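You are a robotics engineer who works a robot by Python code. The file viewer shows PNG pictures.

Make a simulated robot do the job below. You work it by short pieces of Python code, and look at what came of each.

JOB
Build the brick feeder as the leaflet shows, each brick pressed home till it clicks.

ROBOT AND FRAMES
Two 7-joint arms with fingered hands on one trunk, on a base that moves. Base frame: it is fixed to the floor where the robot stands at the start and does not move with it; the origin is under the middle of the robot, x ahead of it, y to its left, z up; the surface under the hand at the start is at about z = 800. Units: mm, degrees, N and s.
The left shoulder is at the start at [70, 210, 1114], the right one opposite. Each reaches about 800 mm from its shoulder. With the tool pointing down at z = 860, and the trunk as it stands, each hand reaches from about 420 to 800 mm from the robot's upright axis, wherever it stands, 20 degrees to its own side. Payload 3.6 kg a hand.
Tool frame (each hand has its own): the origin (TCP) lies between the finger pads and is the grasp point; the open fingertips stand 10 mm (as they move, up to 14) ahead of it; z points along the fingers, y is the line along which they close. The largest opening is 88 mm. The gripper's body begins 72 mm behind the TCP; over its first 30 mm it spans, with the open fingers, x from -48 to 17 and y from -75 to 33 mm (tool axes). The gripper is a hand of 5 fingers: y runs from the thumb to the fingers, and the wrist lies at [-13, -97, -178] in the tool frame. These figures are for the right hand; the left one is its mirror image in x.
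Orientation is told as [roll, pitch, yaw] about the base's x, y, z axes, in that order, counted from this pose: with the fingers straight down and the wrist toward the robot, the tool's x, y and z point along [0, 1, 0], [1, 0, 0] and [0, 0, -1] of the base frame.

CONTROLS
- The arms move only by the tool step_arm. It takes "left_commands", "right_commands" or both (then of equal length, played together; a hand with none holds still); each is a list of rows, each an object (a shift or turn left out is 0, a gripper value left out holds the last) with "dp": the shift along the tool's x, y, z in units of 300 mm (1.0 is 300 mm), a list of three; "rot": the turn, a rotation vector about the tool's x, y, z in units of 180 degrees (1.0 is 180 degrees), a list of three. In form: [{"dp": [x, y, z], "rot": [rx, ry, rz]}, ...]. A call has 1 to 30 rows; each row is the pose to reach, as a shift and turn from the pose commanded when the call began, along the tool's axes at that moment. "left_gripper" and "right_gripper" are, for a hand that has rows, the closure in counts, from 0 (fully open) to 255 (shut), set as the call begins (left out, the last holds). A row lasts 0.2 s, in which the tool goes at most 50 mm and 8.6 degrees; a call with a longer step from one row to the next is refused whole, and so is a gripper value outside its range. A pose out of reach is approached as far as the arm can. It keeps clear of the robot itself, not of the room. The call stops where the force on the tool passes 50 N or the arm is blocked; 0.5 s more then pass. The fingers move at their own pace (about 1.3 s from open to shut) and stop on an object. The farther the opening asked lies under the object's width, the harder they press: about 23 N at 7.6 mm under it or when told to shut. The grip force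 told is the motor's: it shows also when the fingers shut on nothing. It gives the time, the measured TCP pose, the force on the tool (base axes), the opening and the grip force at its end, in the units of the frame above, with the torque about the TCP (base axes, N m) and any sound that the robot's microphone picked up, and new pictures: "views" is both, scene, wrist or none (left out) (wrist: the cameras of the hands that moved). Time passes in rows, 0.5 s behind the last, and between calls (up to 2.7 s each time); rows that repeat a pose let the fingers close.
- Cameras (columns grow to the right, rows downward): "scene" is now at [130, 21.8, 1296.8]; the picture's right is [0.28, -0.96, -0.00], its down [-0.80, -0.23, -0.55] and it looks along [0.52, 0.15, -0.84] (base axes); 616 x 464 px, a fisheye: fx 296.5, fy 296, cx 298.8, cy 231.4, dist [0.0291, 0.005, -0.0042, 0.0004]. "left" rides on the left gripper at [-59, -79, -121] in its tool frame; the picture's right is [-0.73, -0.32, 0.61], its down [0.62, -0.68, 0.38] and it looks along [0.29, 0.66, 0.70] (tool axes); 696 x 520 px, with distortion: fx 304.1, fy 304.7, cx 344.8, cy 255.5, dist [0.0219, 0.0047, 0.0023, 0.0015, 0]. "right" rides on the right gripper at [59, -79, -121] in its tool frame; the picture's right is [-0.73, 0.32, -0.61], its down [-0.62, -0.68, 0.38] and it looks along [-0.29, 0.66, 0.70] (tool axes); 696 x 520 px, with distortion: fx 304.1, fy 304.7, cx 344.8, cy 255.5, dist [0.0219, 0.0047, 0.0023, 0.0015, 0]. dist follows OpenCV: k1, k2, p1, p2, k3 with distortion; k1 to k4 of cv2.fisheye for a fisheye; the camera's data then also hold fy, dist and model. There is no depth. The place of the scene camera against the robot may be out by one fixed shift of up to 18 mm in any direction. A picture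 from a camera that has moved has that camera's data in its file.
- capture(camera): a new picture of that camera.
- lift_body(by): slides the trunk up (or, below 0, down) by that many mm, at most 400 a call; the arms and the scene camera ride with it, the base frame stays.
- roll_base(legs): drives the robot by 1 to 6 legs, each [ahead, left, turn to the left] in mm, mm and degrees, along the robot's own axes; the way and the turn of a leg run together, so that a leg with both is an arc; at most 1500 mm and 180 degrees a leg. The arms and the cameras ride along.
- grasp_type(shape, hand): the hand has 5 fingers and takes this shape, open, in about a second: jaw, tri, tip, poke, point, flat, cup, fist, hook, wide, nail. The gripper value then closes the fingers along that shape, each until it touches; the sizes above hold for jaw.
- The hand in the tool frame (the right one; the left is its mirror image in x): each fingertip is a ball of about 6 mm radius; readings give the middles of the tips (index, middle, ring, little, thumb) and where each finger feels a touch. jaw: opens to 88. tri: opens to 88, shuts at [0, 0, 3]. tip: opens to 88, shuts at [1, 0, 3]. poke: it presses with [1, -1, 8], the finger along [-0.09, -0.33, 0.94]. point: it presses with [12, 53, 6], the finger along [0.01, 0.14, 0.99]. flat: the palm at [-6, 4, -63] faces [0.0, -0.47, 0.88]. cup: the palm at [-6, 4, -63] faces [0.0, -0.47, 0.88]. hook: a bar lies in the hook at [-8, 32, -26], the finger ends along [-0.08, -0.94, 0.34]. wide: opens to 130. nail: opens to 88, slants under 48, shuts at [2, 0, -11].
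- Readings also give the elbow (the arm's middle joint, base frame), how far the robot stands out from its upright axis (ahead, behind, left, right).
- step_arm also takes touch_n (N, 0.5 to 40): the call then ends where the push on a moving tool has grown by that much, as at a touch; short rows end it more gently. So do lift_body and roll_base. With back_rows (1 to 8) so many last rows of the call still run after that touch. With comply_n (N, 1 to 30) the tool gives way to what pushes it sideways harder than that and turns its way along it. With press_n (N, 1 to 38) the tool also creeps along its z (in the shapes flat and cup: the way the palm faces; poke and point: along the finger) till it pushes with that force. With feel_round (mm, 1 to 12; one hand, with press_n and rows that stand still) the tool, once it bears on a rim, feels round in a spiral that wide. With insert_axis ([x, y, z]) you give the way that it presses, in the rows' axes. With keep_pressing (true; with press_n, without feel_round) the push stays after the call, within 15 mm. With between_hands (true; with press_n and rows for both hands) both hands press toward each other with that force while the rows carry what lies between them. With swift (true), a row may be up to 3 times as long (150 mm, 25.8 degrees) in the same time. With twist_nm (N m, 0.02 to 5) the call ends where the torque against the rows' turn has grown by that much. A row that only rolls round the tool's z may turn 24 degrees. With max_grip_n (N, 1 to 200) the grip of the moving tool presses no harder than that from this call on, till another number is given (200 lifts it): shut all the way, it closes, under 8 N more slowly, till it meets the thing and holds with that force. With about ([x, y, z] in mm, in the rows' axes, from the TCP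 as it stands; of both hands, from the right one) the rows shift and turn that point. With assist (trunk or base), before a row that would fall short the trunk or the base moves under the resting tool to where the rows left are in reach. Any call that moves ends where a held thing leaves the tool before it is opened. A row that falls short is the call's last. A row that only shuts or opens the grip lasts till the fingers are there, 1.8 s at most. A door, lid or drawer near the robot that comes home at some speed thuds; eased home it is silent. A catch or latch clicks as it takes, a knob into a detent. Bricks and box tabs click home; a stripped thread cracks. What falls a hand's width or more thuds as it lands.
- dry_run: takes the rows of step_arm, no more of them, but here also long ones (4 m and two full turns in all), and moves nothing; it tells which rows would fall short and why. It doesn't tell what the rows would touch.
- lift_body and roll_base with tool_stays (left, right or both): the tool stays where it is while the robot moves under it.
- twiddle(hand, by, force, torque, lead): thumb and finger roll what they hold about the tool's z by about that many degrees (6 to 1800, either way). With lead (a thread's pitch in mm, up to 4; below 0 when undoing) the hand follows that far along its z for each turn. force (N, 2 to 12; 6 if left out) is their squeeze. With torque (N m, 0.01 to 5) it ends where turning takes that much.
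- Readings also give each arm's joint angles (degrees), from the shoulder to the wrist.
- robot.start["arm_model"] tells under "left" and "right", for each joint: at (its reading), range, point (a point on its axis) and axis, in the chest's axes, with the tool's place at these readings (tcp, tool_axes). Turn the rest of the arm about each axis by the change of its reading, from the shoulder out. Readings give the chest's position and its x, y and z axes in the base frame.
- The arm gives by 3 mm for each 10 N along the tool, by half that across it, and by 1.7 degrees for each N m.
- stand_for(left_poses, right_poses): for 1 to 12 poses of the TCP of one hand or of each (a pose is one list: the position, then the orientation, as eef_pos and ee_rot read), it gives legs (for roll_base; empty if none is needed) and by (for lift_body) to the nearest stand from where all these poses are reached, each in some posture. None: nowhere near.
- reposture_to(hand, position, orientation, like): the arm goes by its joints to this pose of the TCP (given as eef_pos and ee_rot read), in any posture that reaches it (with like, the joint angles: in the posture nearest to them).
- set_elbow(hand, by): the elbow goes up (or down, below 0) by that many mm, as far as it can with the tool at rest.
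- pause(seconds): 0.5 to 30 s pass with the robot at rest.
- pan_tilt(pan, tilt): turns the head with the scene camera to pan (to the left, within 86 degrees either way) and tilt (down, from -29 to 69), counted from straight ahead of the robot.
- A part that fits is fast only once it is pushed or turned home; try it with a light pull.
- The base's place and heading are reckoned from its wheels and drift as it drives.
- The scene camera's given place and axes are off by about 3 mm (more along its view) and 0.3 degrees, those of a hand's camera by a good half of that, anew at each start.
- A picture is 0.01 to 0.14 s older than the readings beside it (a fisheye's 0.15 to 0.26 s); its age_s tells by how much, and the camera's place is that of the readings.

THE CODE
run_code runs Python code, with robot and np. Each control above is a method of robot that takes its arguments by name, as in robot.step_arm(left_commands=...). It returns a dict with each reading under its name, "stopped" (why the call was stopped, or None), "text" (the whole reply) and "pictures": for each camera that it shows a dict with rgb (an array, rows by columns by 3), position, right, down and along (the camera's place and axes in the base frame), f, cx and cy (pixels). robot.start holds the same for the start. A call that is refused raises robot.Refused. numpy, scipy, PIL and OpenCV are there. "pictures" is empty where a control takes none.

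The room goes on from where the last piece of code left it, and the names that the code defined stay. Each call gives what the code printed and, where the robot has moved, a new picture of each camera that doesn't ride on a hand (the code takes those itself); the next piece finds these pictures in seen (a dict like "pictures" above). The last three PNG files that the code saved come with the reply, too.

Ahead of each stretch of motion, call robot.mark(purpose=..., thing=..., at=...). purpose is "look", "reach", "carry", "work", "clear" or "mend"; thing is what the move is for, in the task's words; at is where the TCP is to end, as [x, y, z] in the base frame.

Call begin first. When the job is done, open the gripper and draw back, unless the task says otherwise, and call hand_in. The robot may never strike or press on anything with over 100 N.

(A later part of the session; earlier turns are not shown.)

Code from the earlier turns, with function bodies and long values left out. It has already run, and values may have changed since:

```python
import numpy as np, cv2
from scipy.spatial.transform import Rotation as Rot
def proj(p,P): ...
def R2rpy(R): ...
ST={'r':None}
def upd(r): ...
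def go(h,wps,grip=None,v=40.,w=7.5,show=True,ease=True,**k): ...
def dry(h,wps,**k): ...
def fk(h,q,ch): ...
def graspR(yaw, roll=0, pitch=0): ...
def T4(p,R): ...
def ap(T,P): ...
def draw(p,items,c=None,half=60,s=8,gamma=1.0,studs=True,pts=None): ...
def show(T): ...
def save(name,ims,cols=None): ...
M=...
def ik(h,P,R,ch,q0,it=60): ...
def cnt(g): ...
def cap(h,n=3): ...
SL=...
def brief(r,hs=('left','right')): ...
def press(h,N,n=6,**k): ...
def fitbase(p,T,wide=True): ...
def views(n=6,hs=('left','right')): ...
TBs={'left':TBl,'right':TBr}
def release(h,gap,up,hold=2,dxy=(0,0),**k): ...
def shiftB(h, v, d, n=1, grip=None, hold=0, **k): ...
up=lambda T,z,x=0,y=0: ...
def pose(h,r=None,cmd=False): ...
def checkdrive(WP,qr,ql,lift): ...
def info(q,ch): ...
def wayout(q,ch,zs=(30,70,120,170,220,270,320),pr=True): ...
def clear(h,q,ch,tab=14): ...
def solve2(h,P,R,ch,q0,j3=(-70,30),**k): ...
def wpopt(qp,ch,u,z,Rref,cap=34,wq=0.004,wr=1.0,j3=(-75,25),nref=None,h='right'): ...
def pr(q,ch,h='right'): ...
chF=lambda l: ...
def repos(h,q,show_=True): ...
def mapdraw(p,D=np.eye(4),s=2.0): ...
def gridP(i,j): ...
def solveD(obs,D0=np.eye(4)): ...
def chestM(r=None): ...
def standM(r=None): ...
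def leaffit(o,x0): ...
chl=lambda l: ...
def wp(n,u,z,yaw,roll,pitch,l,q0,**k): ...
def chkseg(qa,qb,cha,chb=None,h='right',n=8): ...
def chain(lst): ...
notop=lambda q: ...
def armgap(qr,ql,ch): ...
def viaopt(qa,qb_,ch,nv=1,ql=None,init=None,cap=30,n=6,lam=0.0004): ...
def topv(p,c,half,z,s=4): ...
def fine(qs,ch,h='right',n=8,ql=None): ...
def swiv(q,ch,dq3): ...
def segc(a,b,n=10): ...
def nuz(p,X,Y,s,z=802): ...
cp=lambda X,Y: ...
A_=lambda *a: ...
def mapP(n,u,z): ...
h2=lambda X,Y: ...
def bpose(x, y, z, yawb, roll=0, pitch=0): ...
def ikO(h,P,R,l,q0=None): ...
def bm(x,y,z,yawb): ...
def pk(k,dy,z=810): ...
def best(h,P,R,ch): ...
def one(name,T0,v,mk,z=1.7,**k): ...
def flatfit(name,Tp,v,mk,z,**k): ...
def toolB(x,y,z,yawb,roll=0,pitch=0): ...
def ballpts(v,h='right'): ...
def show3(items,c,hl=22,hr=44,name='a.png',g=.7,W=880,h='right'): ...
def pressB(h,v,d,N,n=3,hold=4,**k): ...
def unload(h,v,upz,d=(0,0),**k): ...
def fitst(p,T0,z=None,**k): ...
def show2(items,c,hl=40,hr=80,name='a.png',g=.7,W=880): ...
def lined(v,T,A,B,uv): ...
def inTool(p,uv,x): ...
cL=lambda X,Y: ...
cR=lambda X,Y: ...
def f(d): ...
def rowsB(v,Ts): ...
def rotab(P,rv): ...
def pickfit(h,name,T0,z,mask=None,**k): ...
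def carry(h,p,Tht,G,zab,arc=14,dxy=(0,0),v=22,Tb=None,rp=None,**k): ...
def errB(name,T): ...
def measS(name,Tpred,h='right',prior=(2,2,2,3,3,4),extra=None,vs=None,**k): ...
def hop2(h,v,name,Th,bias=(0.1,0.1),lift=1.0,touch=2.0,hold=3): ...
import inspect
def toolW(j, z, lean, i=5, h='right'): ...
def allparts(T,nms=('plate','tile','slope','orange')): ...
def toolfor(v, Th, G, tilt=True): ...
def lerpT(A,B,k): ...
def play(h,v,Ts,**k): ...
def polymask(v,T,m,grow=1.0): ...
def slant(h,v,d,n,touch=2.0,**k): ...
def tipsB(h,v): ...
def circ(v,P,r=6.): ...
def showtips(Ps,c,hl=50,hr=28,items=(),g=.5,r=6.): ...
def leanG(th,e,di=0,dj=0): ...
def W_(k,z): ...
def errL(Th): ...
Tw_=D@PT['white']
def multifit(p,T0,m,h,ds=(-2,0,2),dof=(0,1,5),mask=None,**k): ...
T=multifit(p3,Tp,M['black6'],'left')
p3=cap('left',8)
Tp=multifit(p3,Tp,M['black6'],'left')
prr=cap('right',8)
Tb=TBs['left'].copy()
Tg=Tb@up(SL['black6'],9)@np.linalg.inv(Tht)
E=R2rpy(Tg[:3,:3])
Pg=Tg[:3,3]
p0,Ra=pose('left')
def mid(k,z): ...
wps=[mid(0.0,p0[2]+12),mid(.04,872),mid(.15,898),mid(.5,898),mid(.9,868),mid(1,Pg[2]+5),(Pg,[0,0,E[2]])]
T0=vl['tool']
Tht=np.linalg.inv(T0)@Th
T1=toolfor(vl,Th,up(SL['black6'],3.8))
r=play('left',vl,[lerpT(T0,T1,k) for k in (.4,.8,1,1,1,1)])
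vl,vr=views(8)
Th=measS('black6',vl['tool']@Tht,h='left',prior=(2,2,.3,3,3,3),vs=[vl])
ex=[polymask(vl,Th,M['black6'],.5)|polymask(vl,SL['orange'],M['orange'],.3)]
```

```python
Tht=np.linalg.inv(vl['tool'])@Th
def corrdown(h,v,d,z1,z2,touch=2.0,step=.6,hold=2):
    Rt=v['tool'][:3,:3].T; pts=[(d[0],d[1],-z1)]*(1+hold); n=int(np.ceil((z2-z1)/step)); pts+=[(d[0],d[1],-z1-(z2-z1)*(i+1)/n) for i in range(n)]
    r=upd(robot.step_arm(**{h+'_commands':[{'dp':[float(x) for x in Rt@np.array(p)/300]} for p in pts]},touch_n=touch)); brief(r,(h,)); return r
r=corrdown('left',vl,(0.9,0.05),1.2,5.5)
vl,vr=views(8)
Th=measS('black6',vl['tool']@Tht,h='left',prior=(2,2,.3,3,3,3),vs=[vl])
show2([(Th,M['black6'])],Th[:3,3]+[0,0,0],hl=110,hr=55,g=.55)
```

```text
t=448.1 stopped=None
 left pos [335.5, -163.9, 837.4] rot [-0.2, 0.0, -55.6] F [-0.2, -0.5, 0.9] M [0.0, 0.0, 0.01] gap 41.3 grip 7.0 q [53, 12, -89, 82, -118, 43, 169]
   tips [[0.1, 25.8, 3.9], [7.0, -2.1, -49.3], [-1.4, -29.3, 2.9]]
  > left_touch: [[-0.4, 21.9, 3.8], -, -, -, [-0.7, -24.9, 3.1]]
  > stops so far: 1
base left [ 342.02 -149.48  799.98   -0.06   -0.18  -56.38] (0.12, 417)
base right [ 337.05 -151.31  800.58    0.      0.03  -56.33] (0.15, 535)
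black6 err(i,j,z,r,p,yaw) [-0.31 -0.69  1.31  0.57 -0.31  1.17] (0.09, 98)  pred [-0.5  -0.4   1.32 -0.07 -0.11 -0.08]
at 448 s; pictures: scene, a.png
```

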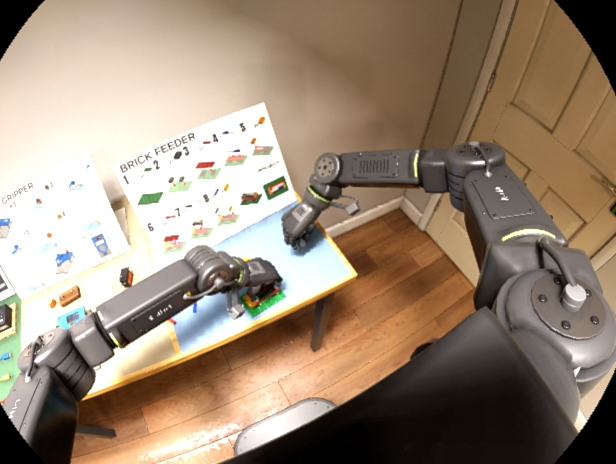

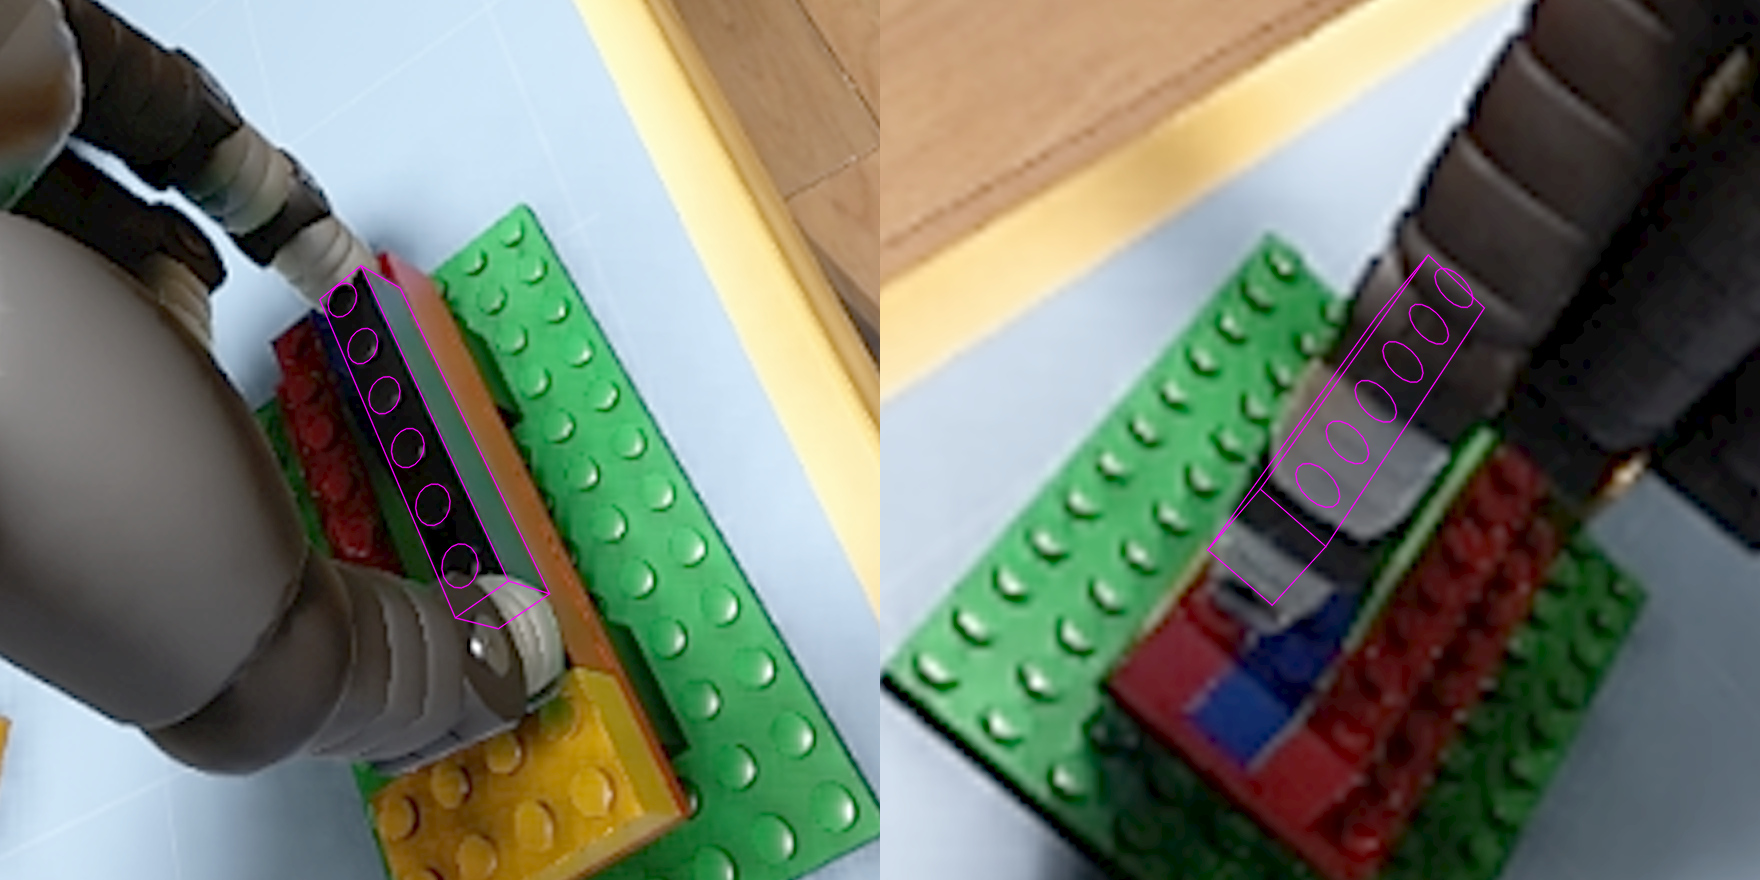

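```python
Tq=Th.copy(); Tq[2,3]=25.6+1.6
Th=measS('black6',Tq,h='left',prior=(2,2,.05,3,3,3),vs=[vl])
Tht=np.linalg.inv(vl['tool'])@Th
e=errB('black6',Th); C=T4([0.05-e[0],0.1-e[1],0],np.eye(3))@rotab(Th[:3,3],[0,0,-e[5]]); T0=vl['tool']; T1=C@T0
r=play('left',vl,[up(T0,1.6),up(T0,1.6),up(T1,1.6),up(T1,1.6),up(T1,1.6),up(T1,1.6)])
vl,vr=views(8)
Th=measS('black6',vl['tool']@Tht,h='left',prior=(2,2,.3,3,3,3),vs=[vl])
```

```text
black6 err(i,j,z,r,p,yaw) [-0.51 -0.81  1.6   0.64 -0.13  1.24] (0.08, 99)  pred [-0.31 -0.69  1.6   0.57 -0.31  1.17]
t=449.4 stopped=None
 left pos [337.5, -165.2, 839.6] rot [-0.2, 0.0, -56.6] F [-0.5, 0.3, -0.7] M [0.0, -0.01, 0.0] gap 41.3 grip 6.6 q [54, 12, -89, 82, -117, 43, 167]
   tips [[0.1, 25.8, 3.9], [7.0, -2.1, -49.3], [0.5, -30.6, 3.3]]
  > left_mean force: [-0.34, 0.18, 0.08]
  > left_touch: [[-0.7, 23.4, 3.9], -, -, -, [0.0, -25.9, 2.7]]
  > stops so far: 1
base left [ 341.98 -148.96  799.23   -0.06   -0.2   -56.35] (0.12, 418)
base right [ 337.01 -151.26  800.59   -0.02    0.04  -56.33] (0.14, 526)
black6 err(i,j,z,r,p,yaw) [-0.72 -0.03  2.09 -0.27  0.45 -1.62] (0.19, 109)  pred [-0.64 -0.46  2.13  0.56  0.01  0.21]
at 449 s; pictures: scene
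```

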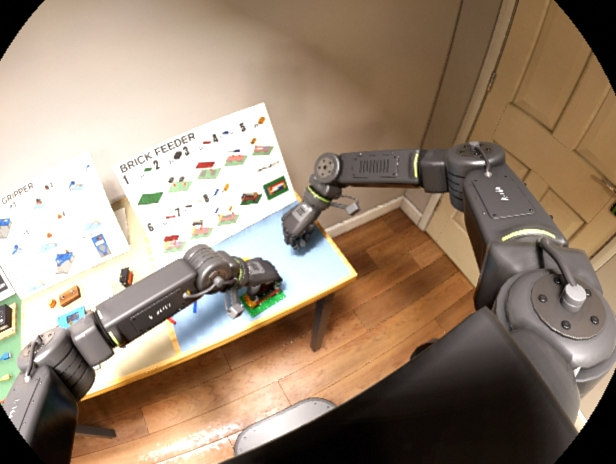

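```python
def corr2(h,v,name,Th,bias=(0,0),z1=0.,z2=2.,touch=2.0,step=.6,hold=2,gain=1.):
    e=errB(name,Th); C=T4([gain*(bias[0]-e[0]),gain*(bias[1]-e[1]),0],np.eye(3))@rotab(Th[:3,3],[0,0,-e[5]]); T1=C@v['tool']
    n=int(np.ceil((z2-z1)/step)); Ts=[up(T1,-z1)]*(1+hold)+[up(T1,-z1-(z2-z1)*(i+1)/n) for i in range(n)]
    return play(h,v,Ts,touch_n=touch)
Tht=np.linalg.inv(vl['tool'])@Th
r=corr2('left',vl,'black6',Th,bias=(0.05,0.05),z1=-0.2,z2=2.4)
vl,vr=views(8)
Th=measS('black6',vl['tool']@Tht,h='left',prior=(2,2,.3,3,3,3),vs=[vl])
show2([(Th,M['black6'])],Th[:3,3]+[0,0,0],hl=110,hr=55,g=.55)
```

```text
t=451.4 stopped=stopped in row 7 (left hand): the force on the tool changed by as much as was asked; the commanded pose now lies on the row's line, as far along as the tool got
 left pos [337.7, -165.3, 837.4] rot [-0.3, 0.1, -55.0] F [0.6, -0.6, -0.2] M [-0.03, 0.0, 0.04] gap 41.5 grip 6.8 q [53, 12, -88, 82, -118, 43, 169]
   tips [[-0.7, 25.4, 2.0], [7.0, -2.1, -49.3], [-1.2, -29.7, 4.0]]
  > left_touch: [[0.1, 21.4, 2.9], -, -, -, [-1.5, -26.2, 3.2]]
  > stops so far: 1
base left [ 342.41 -149.58  799.93   -0.07   -0.19  -56.29] (0.12, 421)
base right [ 337.12 -151.35  800.62    0.      0.02  -56.29] (0.14, 529)
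black6 err(i,j,z,r,p,yaw) [ 0.4   0.15  1.47 -2.35 -0.69  1.68] (0.14, 106)  pred [ 0.48  0.98  1.49 -0.28  0.49 -0.03]
at 451 s; pictures: scene, a.png
```

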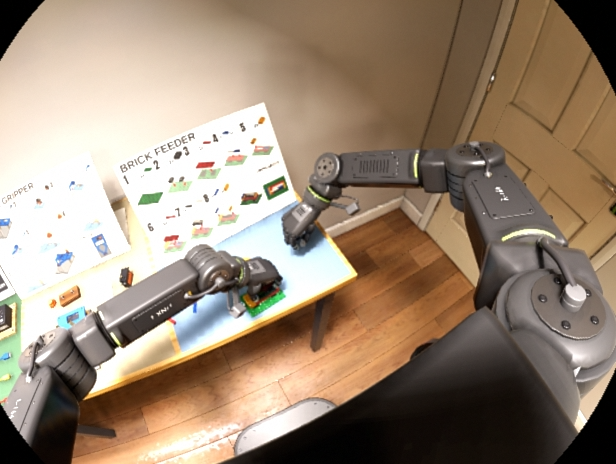

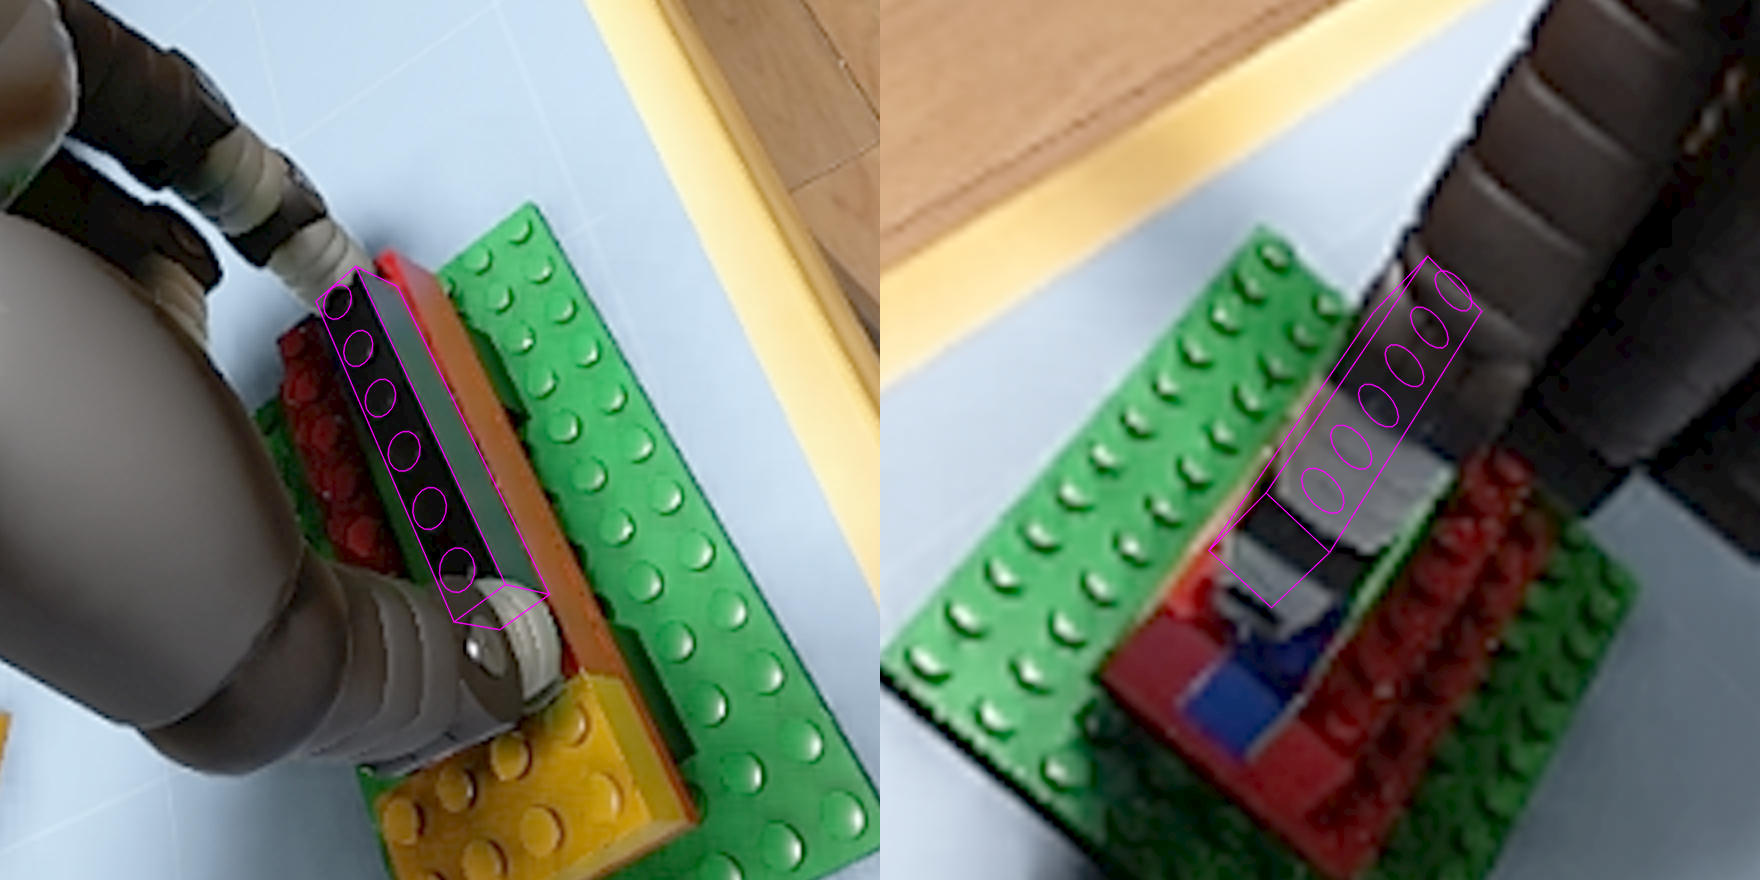

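```python
Tht=np.linalg.inv(vl['tool'])@Th
e=errB('black6',Th); C=T4([-e[0]*.8,0.05-e[1],0.15],np.eye(3))@rotab(Th[:3,3],[0,0,-e[5]]); T1=C@vl['tool']
r=play('left',vl,[lerpT(vl['tool'],T1,.5)]+[T1]*4)
vl,vr=views(8)
Th=measS('black6',vl['tool']@Tht,h='left',prior=(2,2,.3,3,3,3),vs=[vl])
show2([(Th,M['black6'])],Th[:3,3]+[0,0,0],hl=110,hr=55,g=.55)
```

```text
t=453.3 stopped=None
 left pos [336.8, -164.4, 837.7] rot [-0.4, 0.1, -56.5] F [-0.3, 1.4, -0.8] M [-0.02, -0.03, 0.01] gap 42.3 grip 7.0 q [54, 12, -88, 82, -116, 44, 166]
   tips [[-0.7, 25.4, 2.0], [7.0, -2.1, -49.3], [-1.2, -29.7, 4.0]]
  > left_mean force: [0.09, -0.02, 0.29]
  > left_touch: [[0.1, 22.2, 3.0], -, -, -, [-1.6, -26.1, 2.7]]
  > stops so far: 1
base left [ 341.09 -148.93  800.     -0.06   -0.15  -56.47] (0.13, 408)
base right [ 336.32 -151.24  800.62    0.01    0.03  -56.29] (0.15, 522)
black6 err(i,j,z,r,p,yaw) [ 0.19  0.12  1.09 -0.41 -0.16 -0.11] (0.17, 106)  pred [ 0.35 -0.42  1.08 -2.39 -0.58  0.11]
at 453 s; pictures: scene, a.png
```

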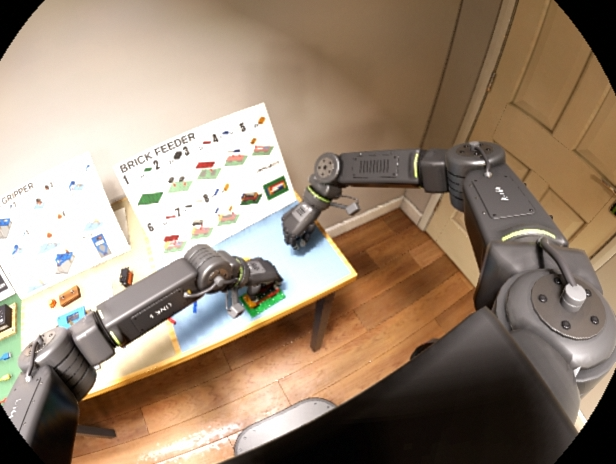

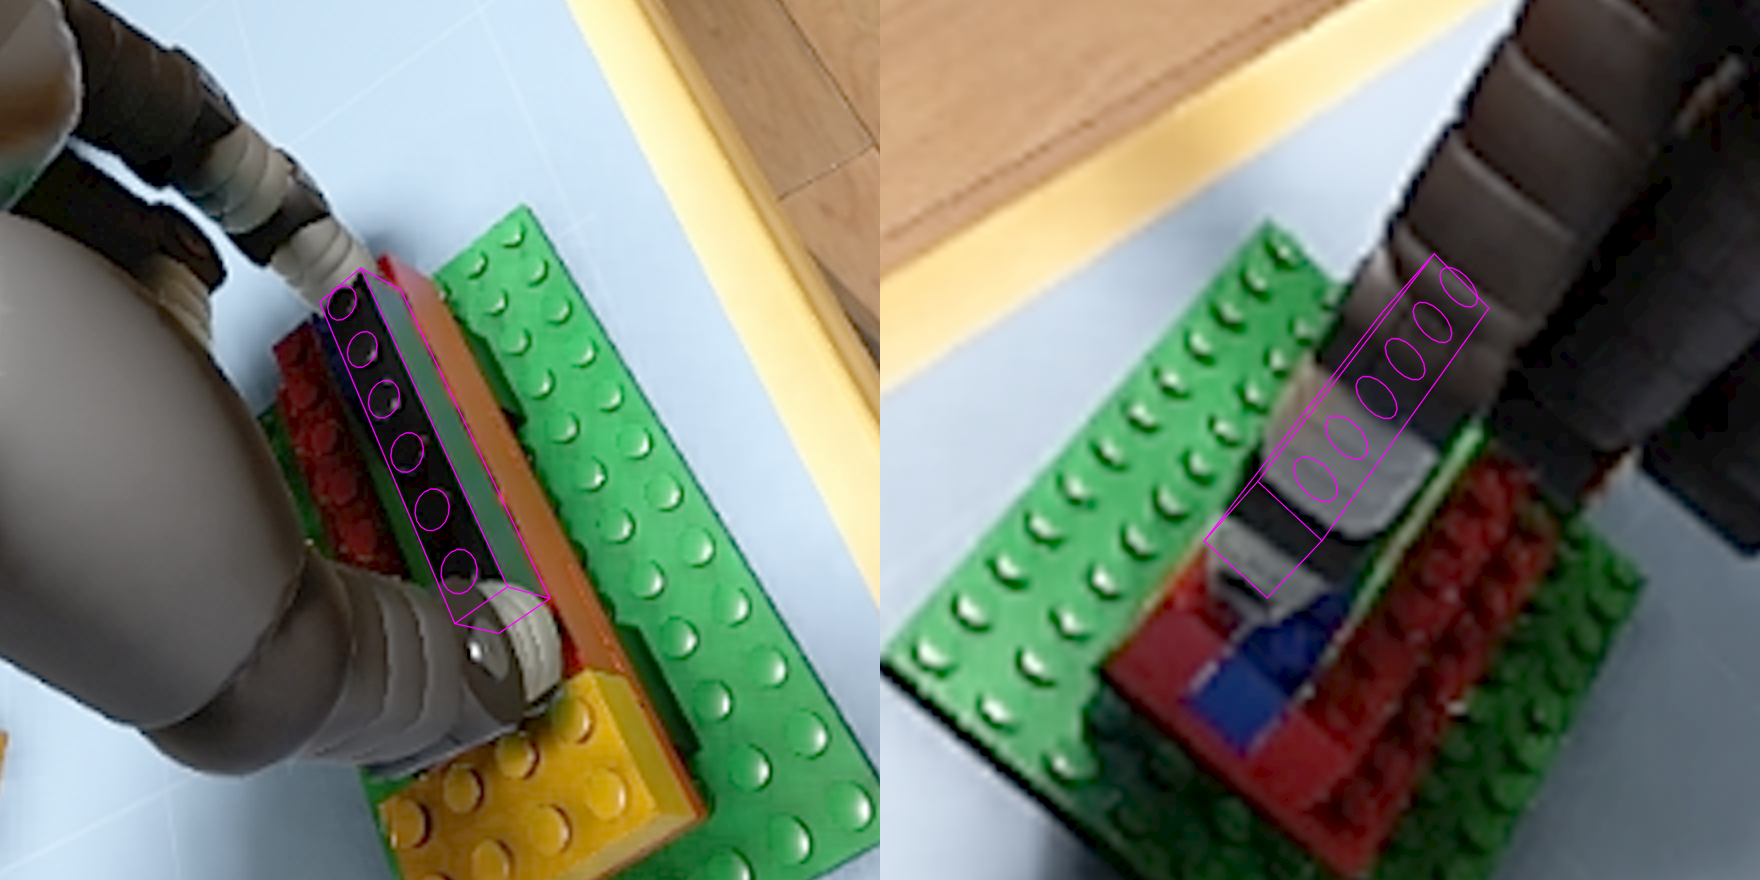

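```python
robot.mark(purpose='work',thing='black 1x6 brick',at=[float(x) for x in ap(TBs['left'],np.array([[10,-12,45.]]))[0]])
r=release('left',53,15,hold=2)
vl,vr=views(8)
Th=measS('black6',up(SL['black6'],1.3),h='left',prior=(2,2,.1,3,3,3),vs=[vl]); print(show(vl['tool']))
show2([(Th,M['black6'])],Th[:3,3]+[0,0,0],hl=110,hr=55,g=.55)
```

```text
t=455.7 stopped=None
 left pos [337.9, -165.0, 852.2] rot [-0.4, 0.2, -56.6] F [0.0, 0.2, 0.0] M [-0.03, -0.01, -0.01] gap 53.0 grip 0.1 q [54, 12, -88, 84, -117, 45, 168]
   tips [[0.1, 31.9, 3.1], [8.4, -3.5, -39.8], [0.0, -33.1, 3.8]]
  > stops so far: 1
base left [ 341.95 -149.21  799.71   -0.03   -0.12  -56.01] (0.12, 447)
base right [ 336.71 -151.11  800.61    0.05    0.02  -55.93] (0.14, 542)
black6 err(i,j,z,r,p,yaw) [-0.06  0.16  1.29 -0.38  0.29  0.15] (0.17, 135)  pred [0.  0.  1.3 0.  0.  0. ]
[  11.3   -11.87   52.93 -179.59    0.31   89.38]
at 456 s; pictures: scene, a.png
```

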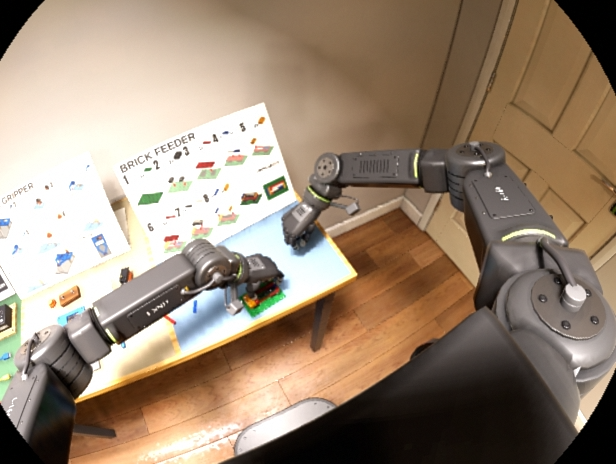

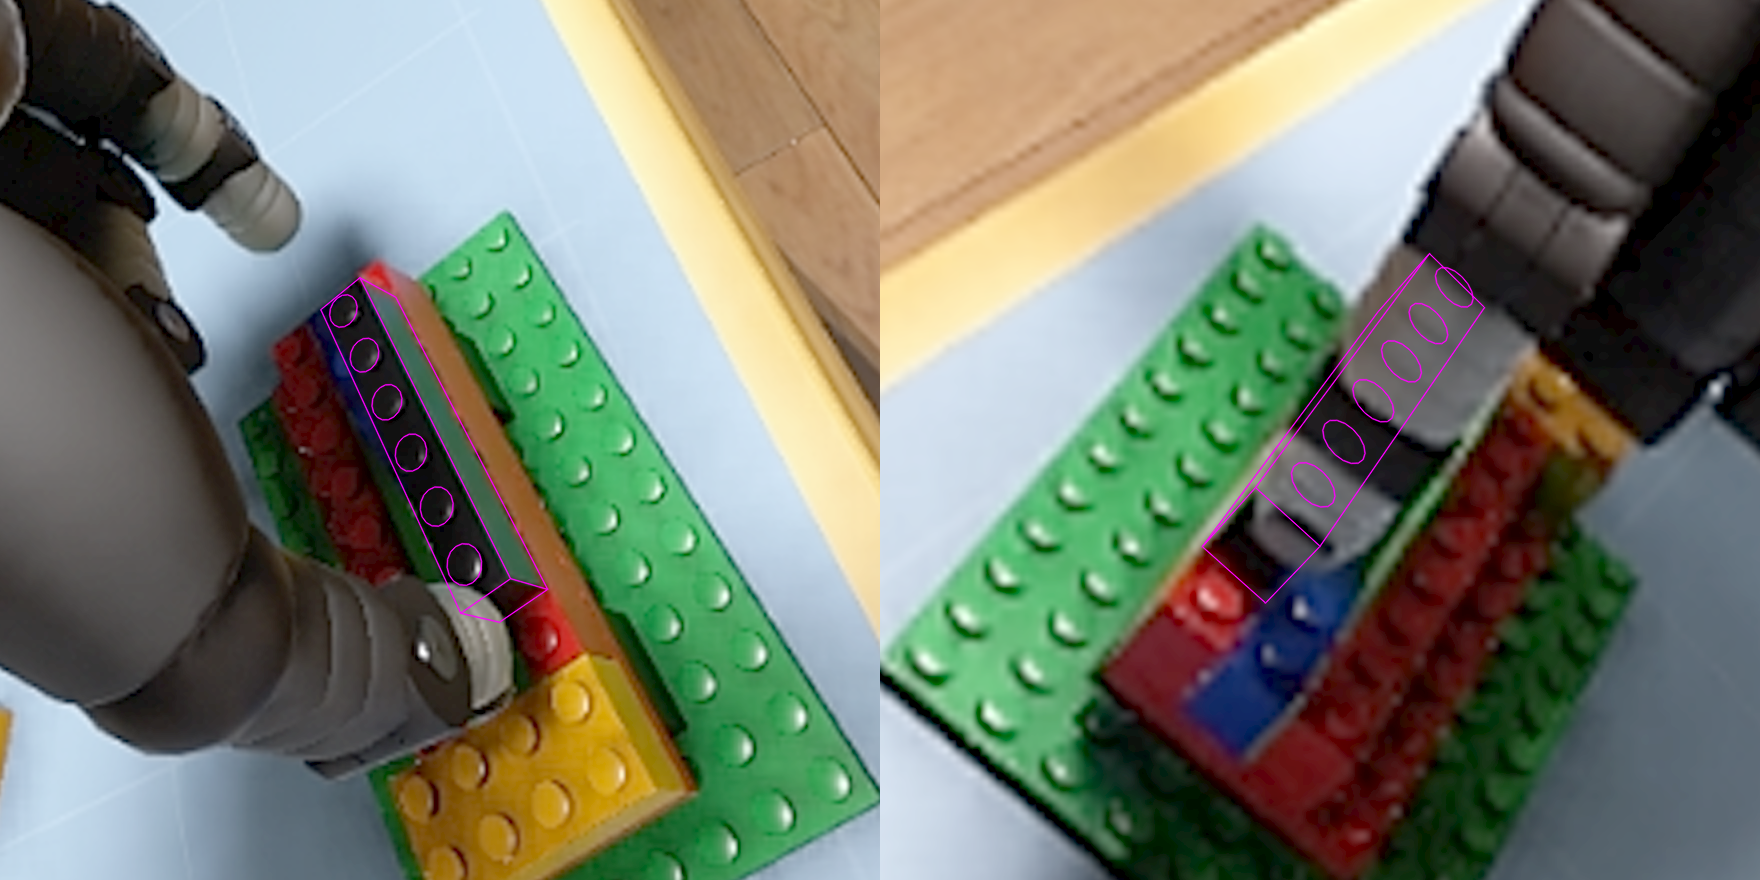

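```python
r=shiftB('left',vl,(0.3,0.9,0),n=1,hold=3,grip=cnt(4.5))
r=press('left',34,n=13)
vl,vr=views(8); print(show(vl['tool']))
Th=measS('black6',SL['black6'],h='left',prior=(.1,.1,2,1,1,1),vs=[vl])
show2([(SL['black6'],M['black6'])],Th[:3,3]+[0,0,0],hl=110,hr=55,g=.55)
```

```text
t=457.9 stopped=None
 left pos [338.5, -164.3, 852.8] rot [-0.4, 0.2, -56.6] F [0.4, -0.4, 0.0] M [0.02, 0.01, 0.02] gap 4.5 grip 0.0 q [55, 12, -88, 84, -116, 45, 168]
   tips [[-1.6, 8.7, 3.8], [7.0, -3.3, -39.4], [0.7, -8.0, 2.0]]
  > left_mean force: [-0.03, -0.13, 0.1]
  > stops so far: 1
t=460.7 stopped=None
 left pos [338.7, -164.3, 842.9] rot [-0.4, 0.1, -56.5] F [-3.7, 4.0, 33.2] M [0.18, 0.22, -0.02] gap 6.9 grip 7.6 q [54, 11, -88, 81, -116, 44, 166]
   tips [[-1.8, 3.8, 2.1], [6.7, -1.6, -49.2], [0.4, -5.9, 0.5]]
  > left_mean force: [-1.46, 1.46, 25.16]
  > left_touch: [[-0.8, 4.5, 7.1], -, -, -, [-2.2, -7.8, 7.7]]
  > heard: click
  > stops so far: 1
base left [ 343.02 -149.13  799.68   -0.06   -0.15  -56.  ] (0.12, 449)
base right [ 337.   -150.24  798.49   -0.02    0.01  -55.96] (0.14, 516)
[  10.93  -10.23   44.2  -179.79    0.26   89.42]
black6 err(i,j,z,r,p,yaw) [-0.03  0.07  0.64  0.8  -0.51  0.03] (0.16, 118)  pred [0. 0. 0. 0. 0. 0.]
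at 461 s; pictures: scene, a.png
```

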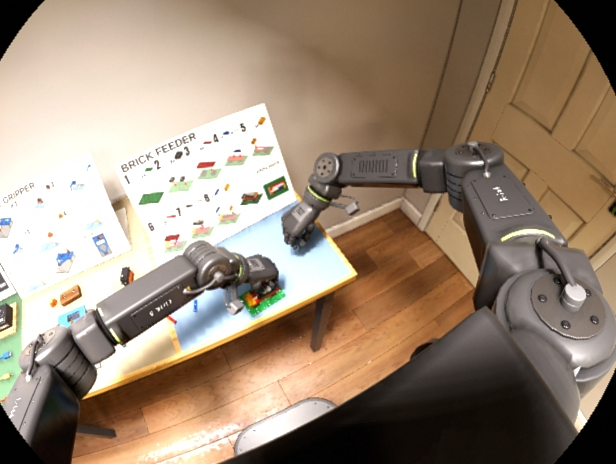

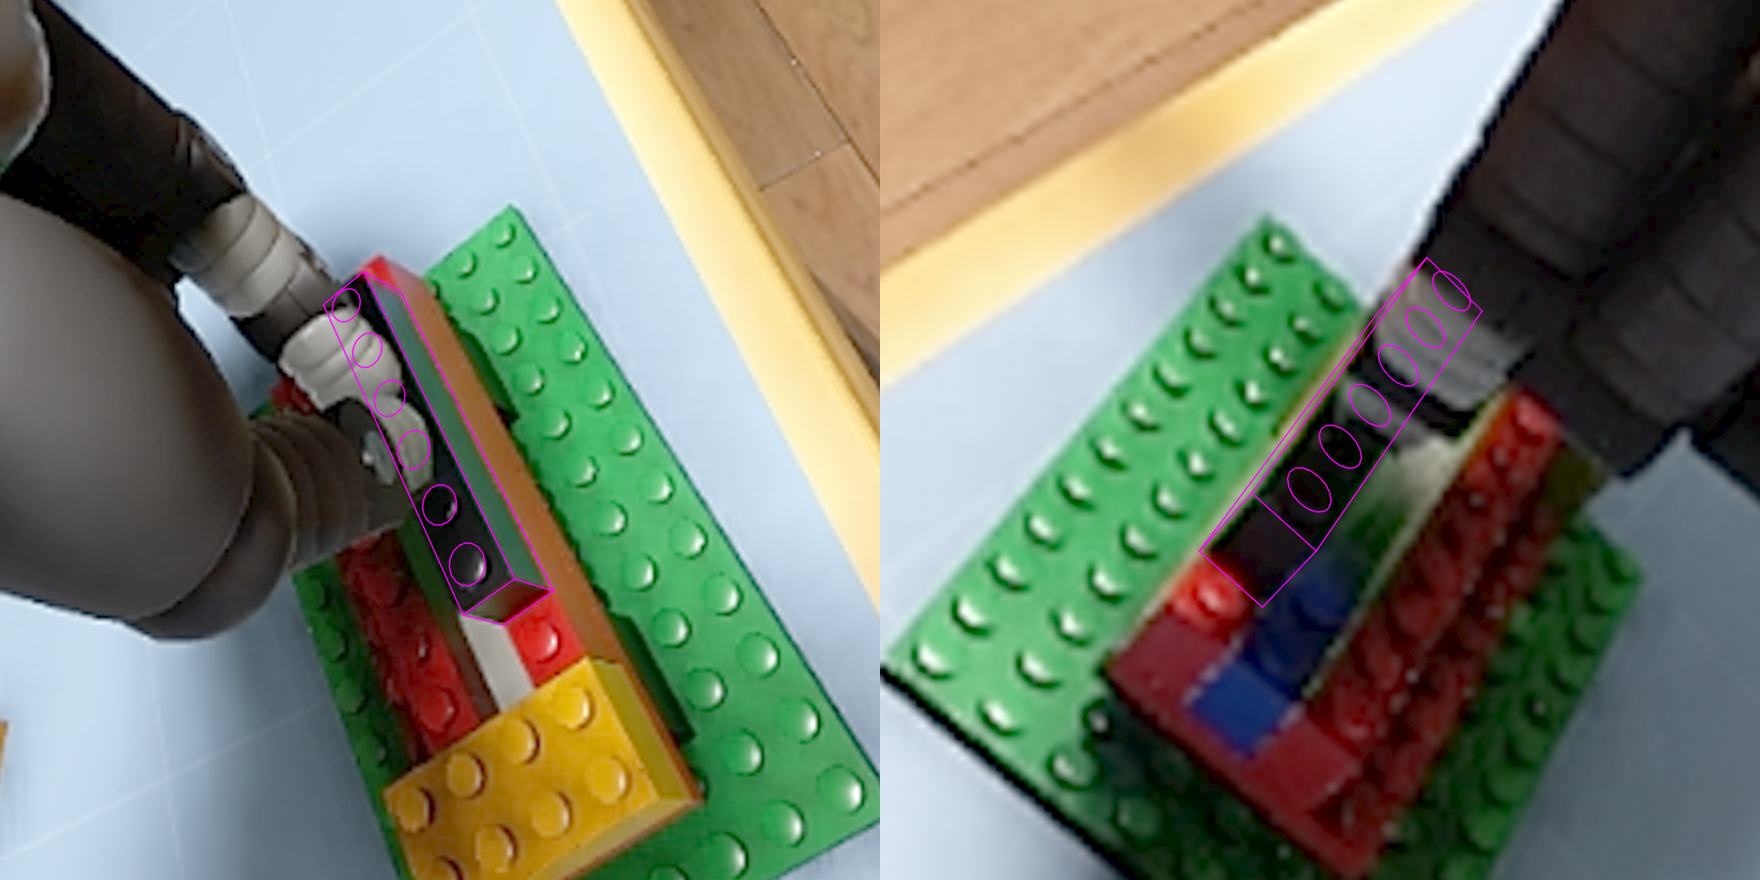

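```python
c1=proj(vl,np.array([-12,-14,28.])).ravel(); c2=proj(vl,np.array([30,-14,28.])).ravel()
ns=dict(M['black6'],st=[])
save('a.png',[draw(vl,[(SL['black6'],M['black6'])],c=c1,half=28,s=15,gamma=.55),draw(vl,[],c=c1,half=28,s=15,gamma=.55)])
save('b.png',[draw(vl,[(SL['black6'],M['black6'])],c=c2,half=28,s=15,gamma=.55),draw(vl,[],c=c2,half=28,s=15,gamma=.55)])
T=measS('black6',SL['black6'],h='left',prior=(2,2,2,.1,.3,.3))
```

```text
black6 err(i,j,z,r,p,yaw) [ 0.35  0.43 -0.57  0.04 -0.09 -0.03] (0.26, 188)  pred [0. 0. 0. 0. 0. 0.]
at 461 s; pictures: a.png, b.png
```

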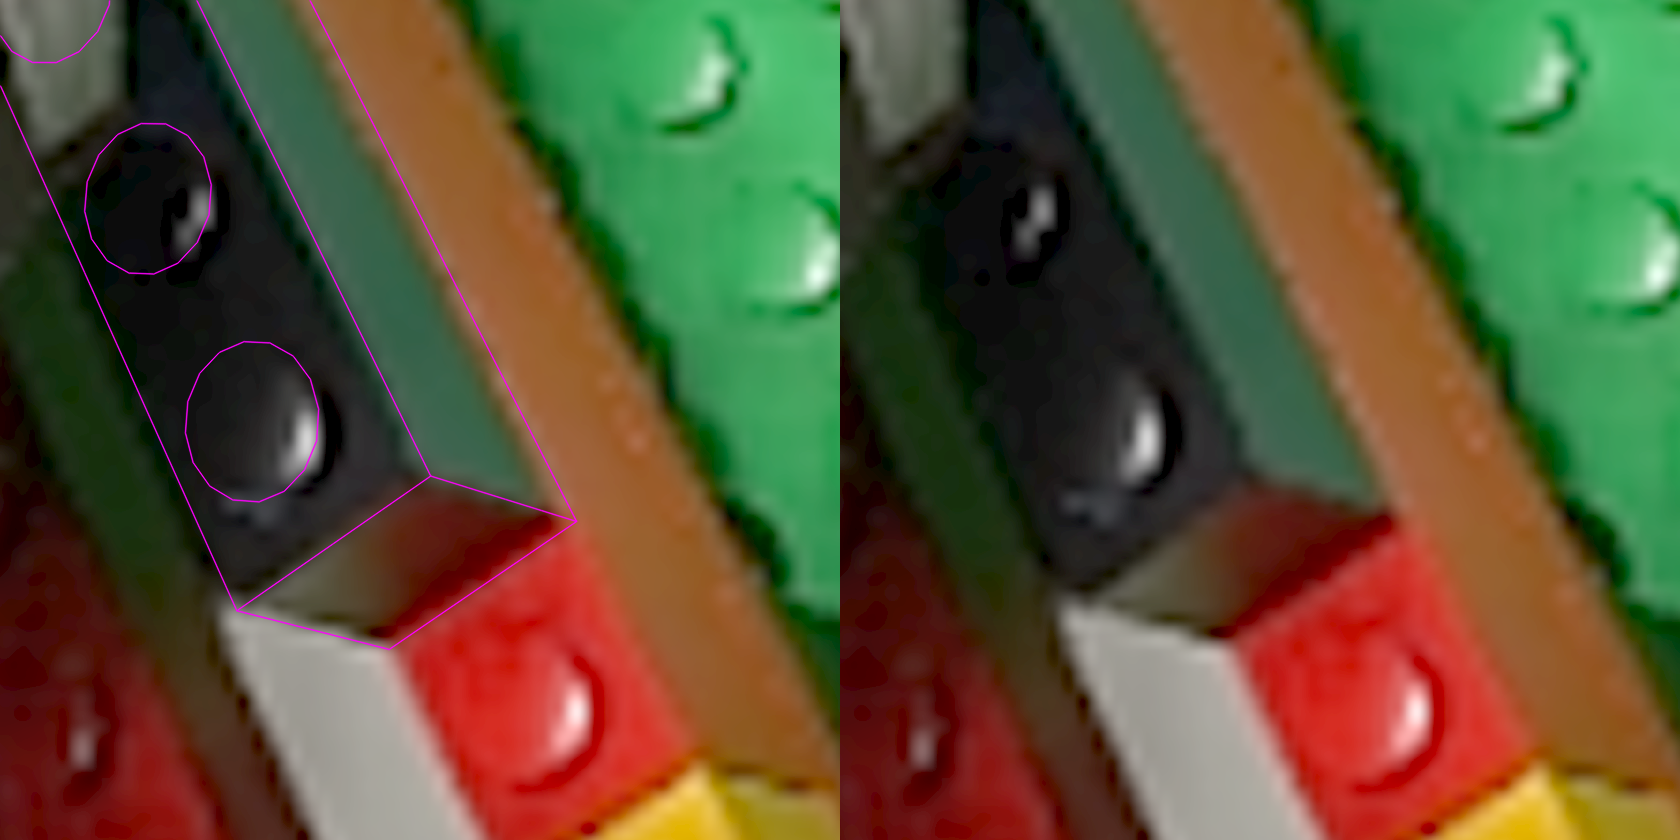

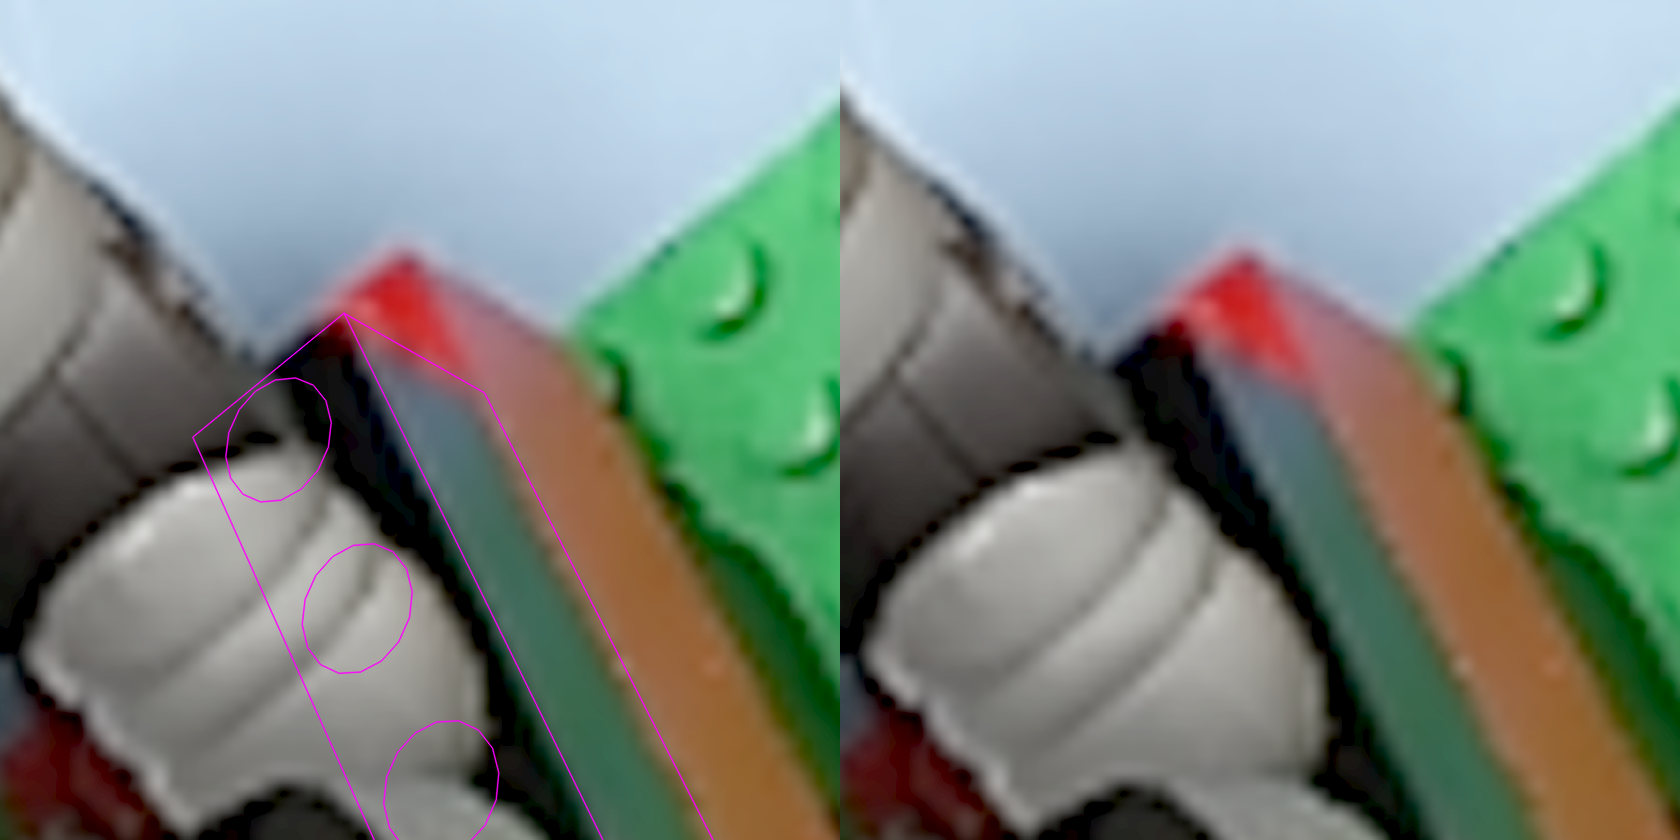

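```python
pL,RL=pose('left'); print(show(Tw_))
wl=[(pL+[0,10,32],[0,0,-52]),(np.r_[(pL[:2]*.3+Tw_[:2,3]*.7),885],[0,0,-5]),(np.r_[Tw_[:2,3],858],[0,0,17])]
dry('left',wl+[(np.r_[Tw_[:2,3],812],[0,0,17])])
print([l for l in ST['r']['text'].split('\n') if 'allow' in l])
print(best('left',np.r_[Tw_[:2,3],812],graspR(17),chl(155))[:2])
```

```text
[325.08 170.85 800.47   0.     0.    17.31]
left hand would fall short: row 11, 12, 13, 14 (row 11: joint 5, 7 at its end (1 is at the shoulder); short by 9.0 mm and 3.0 degrees; another posture of the arm reaches the last pose; with assist the robot looks for a place from which the rows are in reach)
left fingertips at the last pose, as now bent (base frame): [[330.0, 171.0, 812.0], [321.0, 177.0, 863.0], [314.0, 190.0, 868.0], [312.0, 199.0, 873.0], [320.0, 170.0, 813.0]]
["left joints allow a turn about the tool's z of: [70.0, -20.0]"]
(array([ 44.63,  45.16, -79.04,  91.22,  22.73, -46.1 ,  61.67]), 34.90039613636498)
at 461 s; pictures: scene
```

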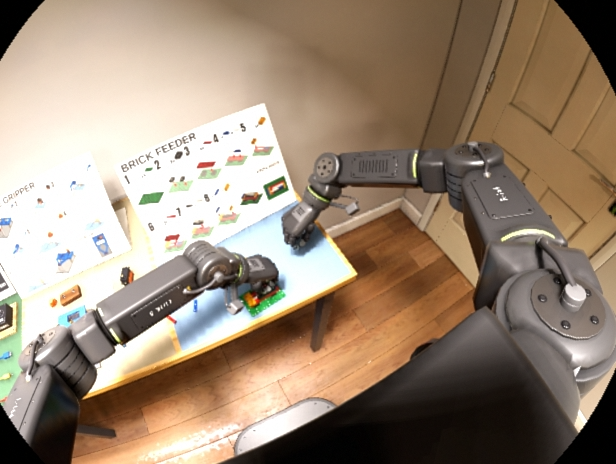

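```python
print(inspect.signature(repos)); 
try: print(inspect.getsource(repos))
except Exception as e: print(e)
ch=chl(155); qn=np.array(ST['r']['left_joint angles'])
Pa=pL+[-12,22,42]; qa=ik('left',Pa,graspR(-56.5),ch,qn,it=8)[0]; print(np.round(qa))
Pb=np.r_[Tw_[:2,3],870]; qb=best('left',Pb,graspR(17),ch)[0]; print(np.round(qb))
qa=qn+np.array([1,2,0,5,-1,2,2.])
for k in np.linspace(0,1,11):
    o=fk('left',qa+(qb-qa)*k,ch); print(round(k,1),np.round(o[0]),np.round(R2rpy(o[1])))
```

```text
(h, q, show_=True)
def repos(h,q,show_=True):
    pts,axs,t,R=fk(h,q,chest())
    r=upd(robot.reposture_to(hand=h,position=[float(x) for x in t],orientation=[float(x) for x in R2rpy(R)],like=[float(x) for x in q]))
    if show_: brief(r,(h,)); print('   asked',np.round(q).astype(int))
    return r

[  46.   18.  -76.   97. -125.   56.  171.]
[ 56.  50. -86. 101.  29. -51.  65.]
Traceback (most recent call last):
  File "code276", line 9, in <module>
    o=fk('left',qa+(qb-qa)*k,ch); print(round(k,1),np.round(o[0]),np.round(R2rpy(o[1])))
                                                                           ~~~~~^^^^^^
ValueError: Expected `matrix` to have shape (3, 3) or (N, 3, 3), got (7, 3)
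at 461 s; pictures: none, as the robot has not moved
```

```python
for k in np.linspace(0,1,11):
    o=fk('left',qa+(qb-qa)*k,ch); print(round(k,1),np.round(o[2]),np.round(R2rpy(o[3])))
# self-motion at the lifted pose: elbow height against joint angles
from scipy.optimize import least_squares
def ikfix(h,P,R,ch,q0,j,val):
    def f(x):
        q=np.insert(x,j,val); o=fk(h,q,ch); return np.r_[o[2]-P,100*Rot.from_matrix(o[3]@R.T).as_rotvec()]
    s=least_squares(f,np.delete(q0,j)); return np.insert(s.x,j,val),s.cost
q=qn.copy()
for q3 in range(-88,-148,-8):
    q,c=ikfix('left',Pa,graspR(-56.5),ch,q,2,q3); print(np.round(q),round(c,2),np.round(fk('left',q,ch)[0][3]))
print(ST['r']['left_elbow'])
```

```text
0.0 [ 348. -161.  863.] [  0.   0. -60.]
0.1 [ 346. -172.  883.] [ -5. -11. -61.]
0.2 [ 354. -172.  910.] [ -8. -22. -58.]
0.3 [ 373. -158.  936.] [-10. -31. -50.]
0.4 [ 396. -128.  956.] [-13. -37. -39.]
0.5 [419. -84. 966.] [-16. -39. -26.]
0.6 [433. -30. 963.] [-17. -38. -13.]
0.7 [434.  30. 948.] [-15. -33.  -2.]
0.8 [416.  87. 923.] [-11. -24.   6.]
0.9 [379. 136. 895.] [ -5. -13.  13.]
1.0 [325. 171. 870.] [-0.  0. 17.]
[  56.   20.  -88.   97. -121.   48.  178.] 0.0 [  97.  167. 1105.]
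[  63.   19.  -96.   97. -119.   42.  182.] 0.0 [ 112.  172. 1131.]
[  69.   18. -104.   97. -117.   36.  187.] 0.0 [ 127.  173. 1158.]
[  76.   16. -112.   97. -116.   30.  193.] 0.0 [ 141.  169. 1186.]
[  82.   13. -120.   97. -117.   24.  200.] 0.0 [ 155.  160. 1215.]
[  88.    9. -128.   97. -120.   17.  210.] 0.0 [ 169.  145. 1244.]
[  94.    4. -136.   97. -133.   10.  231.] 0.0 [ 181.  123. 1272.]
[  99.   -3. -144.   97. -183.    7.  288.] 0.0 [ 191.   93. 1298.]
[82.5, 113.2, 1085.3]
at 461 s; pictures: none, as the robot has not moved
```

```python
robot.mark(purpose='clear',thing='black 1x6 brick',at=[float(x) for x in pL+[-8,14,48]])
r=unload('left',vl,upz=12)
pL2,RL2=pose('left')
r=go('left',[(pL2+[0,2,12],RL2),(pL2+[-8,16,40],[0,0,-60])],grip=cnt(62))
robot.mark(purpose='reach',thing='white 1x6 brick',at=[float(Tw_[0,3]),float(Tw_[1,3]),813.])
qa=np.array(ST['r']['left_joint angles'])
for k in np.linspace(0,1,6):
    o=fk('left',qa+(qb-qa)*k,ch); print(round(k,1),np.round(o[2]),np.round(R2rpy(o[3])))
r=upd(robot.reposture_to(hand='left',position=[float(Tw_[0,3]),float(Tw_[1,3]),872.],orientation=[0,0,17.],like=[float(x) for x in qb])); brief(r,('left',))
p=cap('left',8)
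save('b.png',[draw(p,[(Tw_,M['white'])],half=150,s=3,gamma=.8)])
```

```text
t=462.1 stopped=stopped in row 4 (left hand): the held thing left the tool; the commanded pose is now the measured one
 left pos [337.9, -163.8, 853.2] rot [-0.4, 0.2, -56.6] F [-0.7, -0.3, 0.3] M [0.0, -0.01, 0.01] gap 4.0 grip 0.0 q [54, 12, -87, 84, -117, 46, 168]
   tips [[-1.2, 7.8, 4.5], [7.6, -3.3, -42.6], [-0.5, -7.3, 2.7]]
  > stops so far: 1
t=463.1 stopped=None
 left pos [331.7, -148.5, 894.3] rot [0.1, -0.1, -60.0] F [0.2, -0.5, -0.7] M [0.0, 0.0, -0.01] gap 60.6 grip 0.1 q [57, 16, -85, 92, -113, 50, 165]
   tips [[0.1, 37.3, 3.4], [6.9, -3.3, -39.6], [-0.8, -38.6, 2.9]]
  > stops so far: 1
0.0 [ 348. -147.  900.] [  1.  -0. -62.]
0.2 [ 351. -164.  943.] [ -7. -23. -60.]
0.4 [ 393. -126.  985.] [-13. -39. -41.]
0.6 [432. -31. 985.] [-17. -39. -14.]
0.8 [417.  86. 934.] [-12. -25.   6.]
1.0 [325. 171. 870.] [-0.  0. 17.]
t=466.9 stopped=None
 left pos [325.4, 171.0, 872.4] rot [0.0, -0.1, 16.8] F [0.6, 0.1, -0.4] M [0.0, 0.02, -0.02] gap 62.1 grip 0.0 q [57, 46, -84, 95, 34, -49, 57]
   tips [[0.1, 37.3, 3.4], [7.7, -3.0, -38.3], [-0.8, -38.6, 2.9]]
  > stops so far: 1
at 467 s; pictures: scene, b.png
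```

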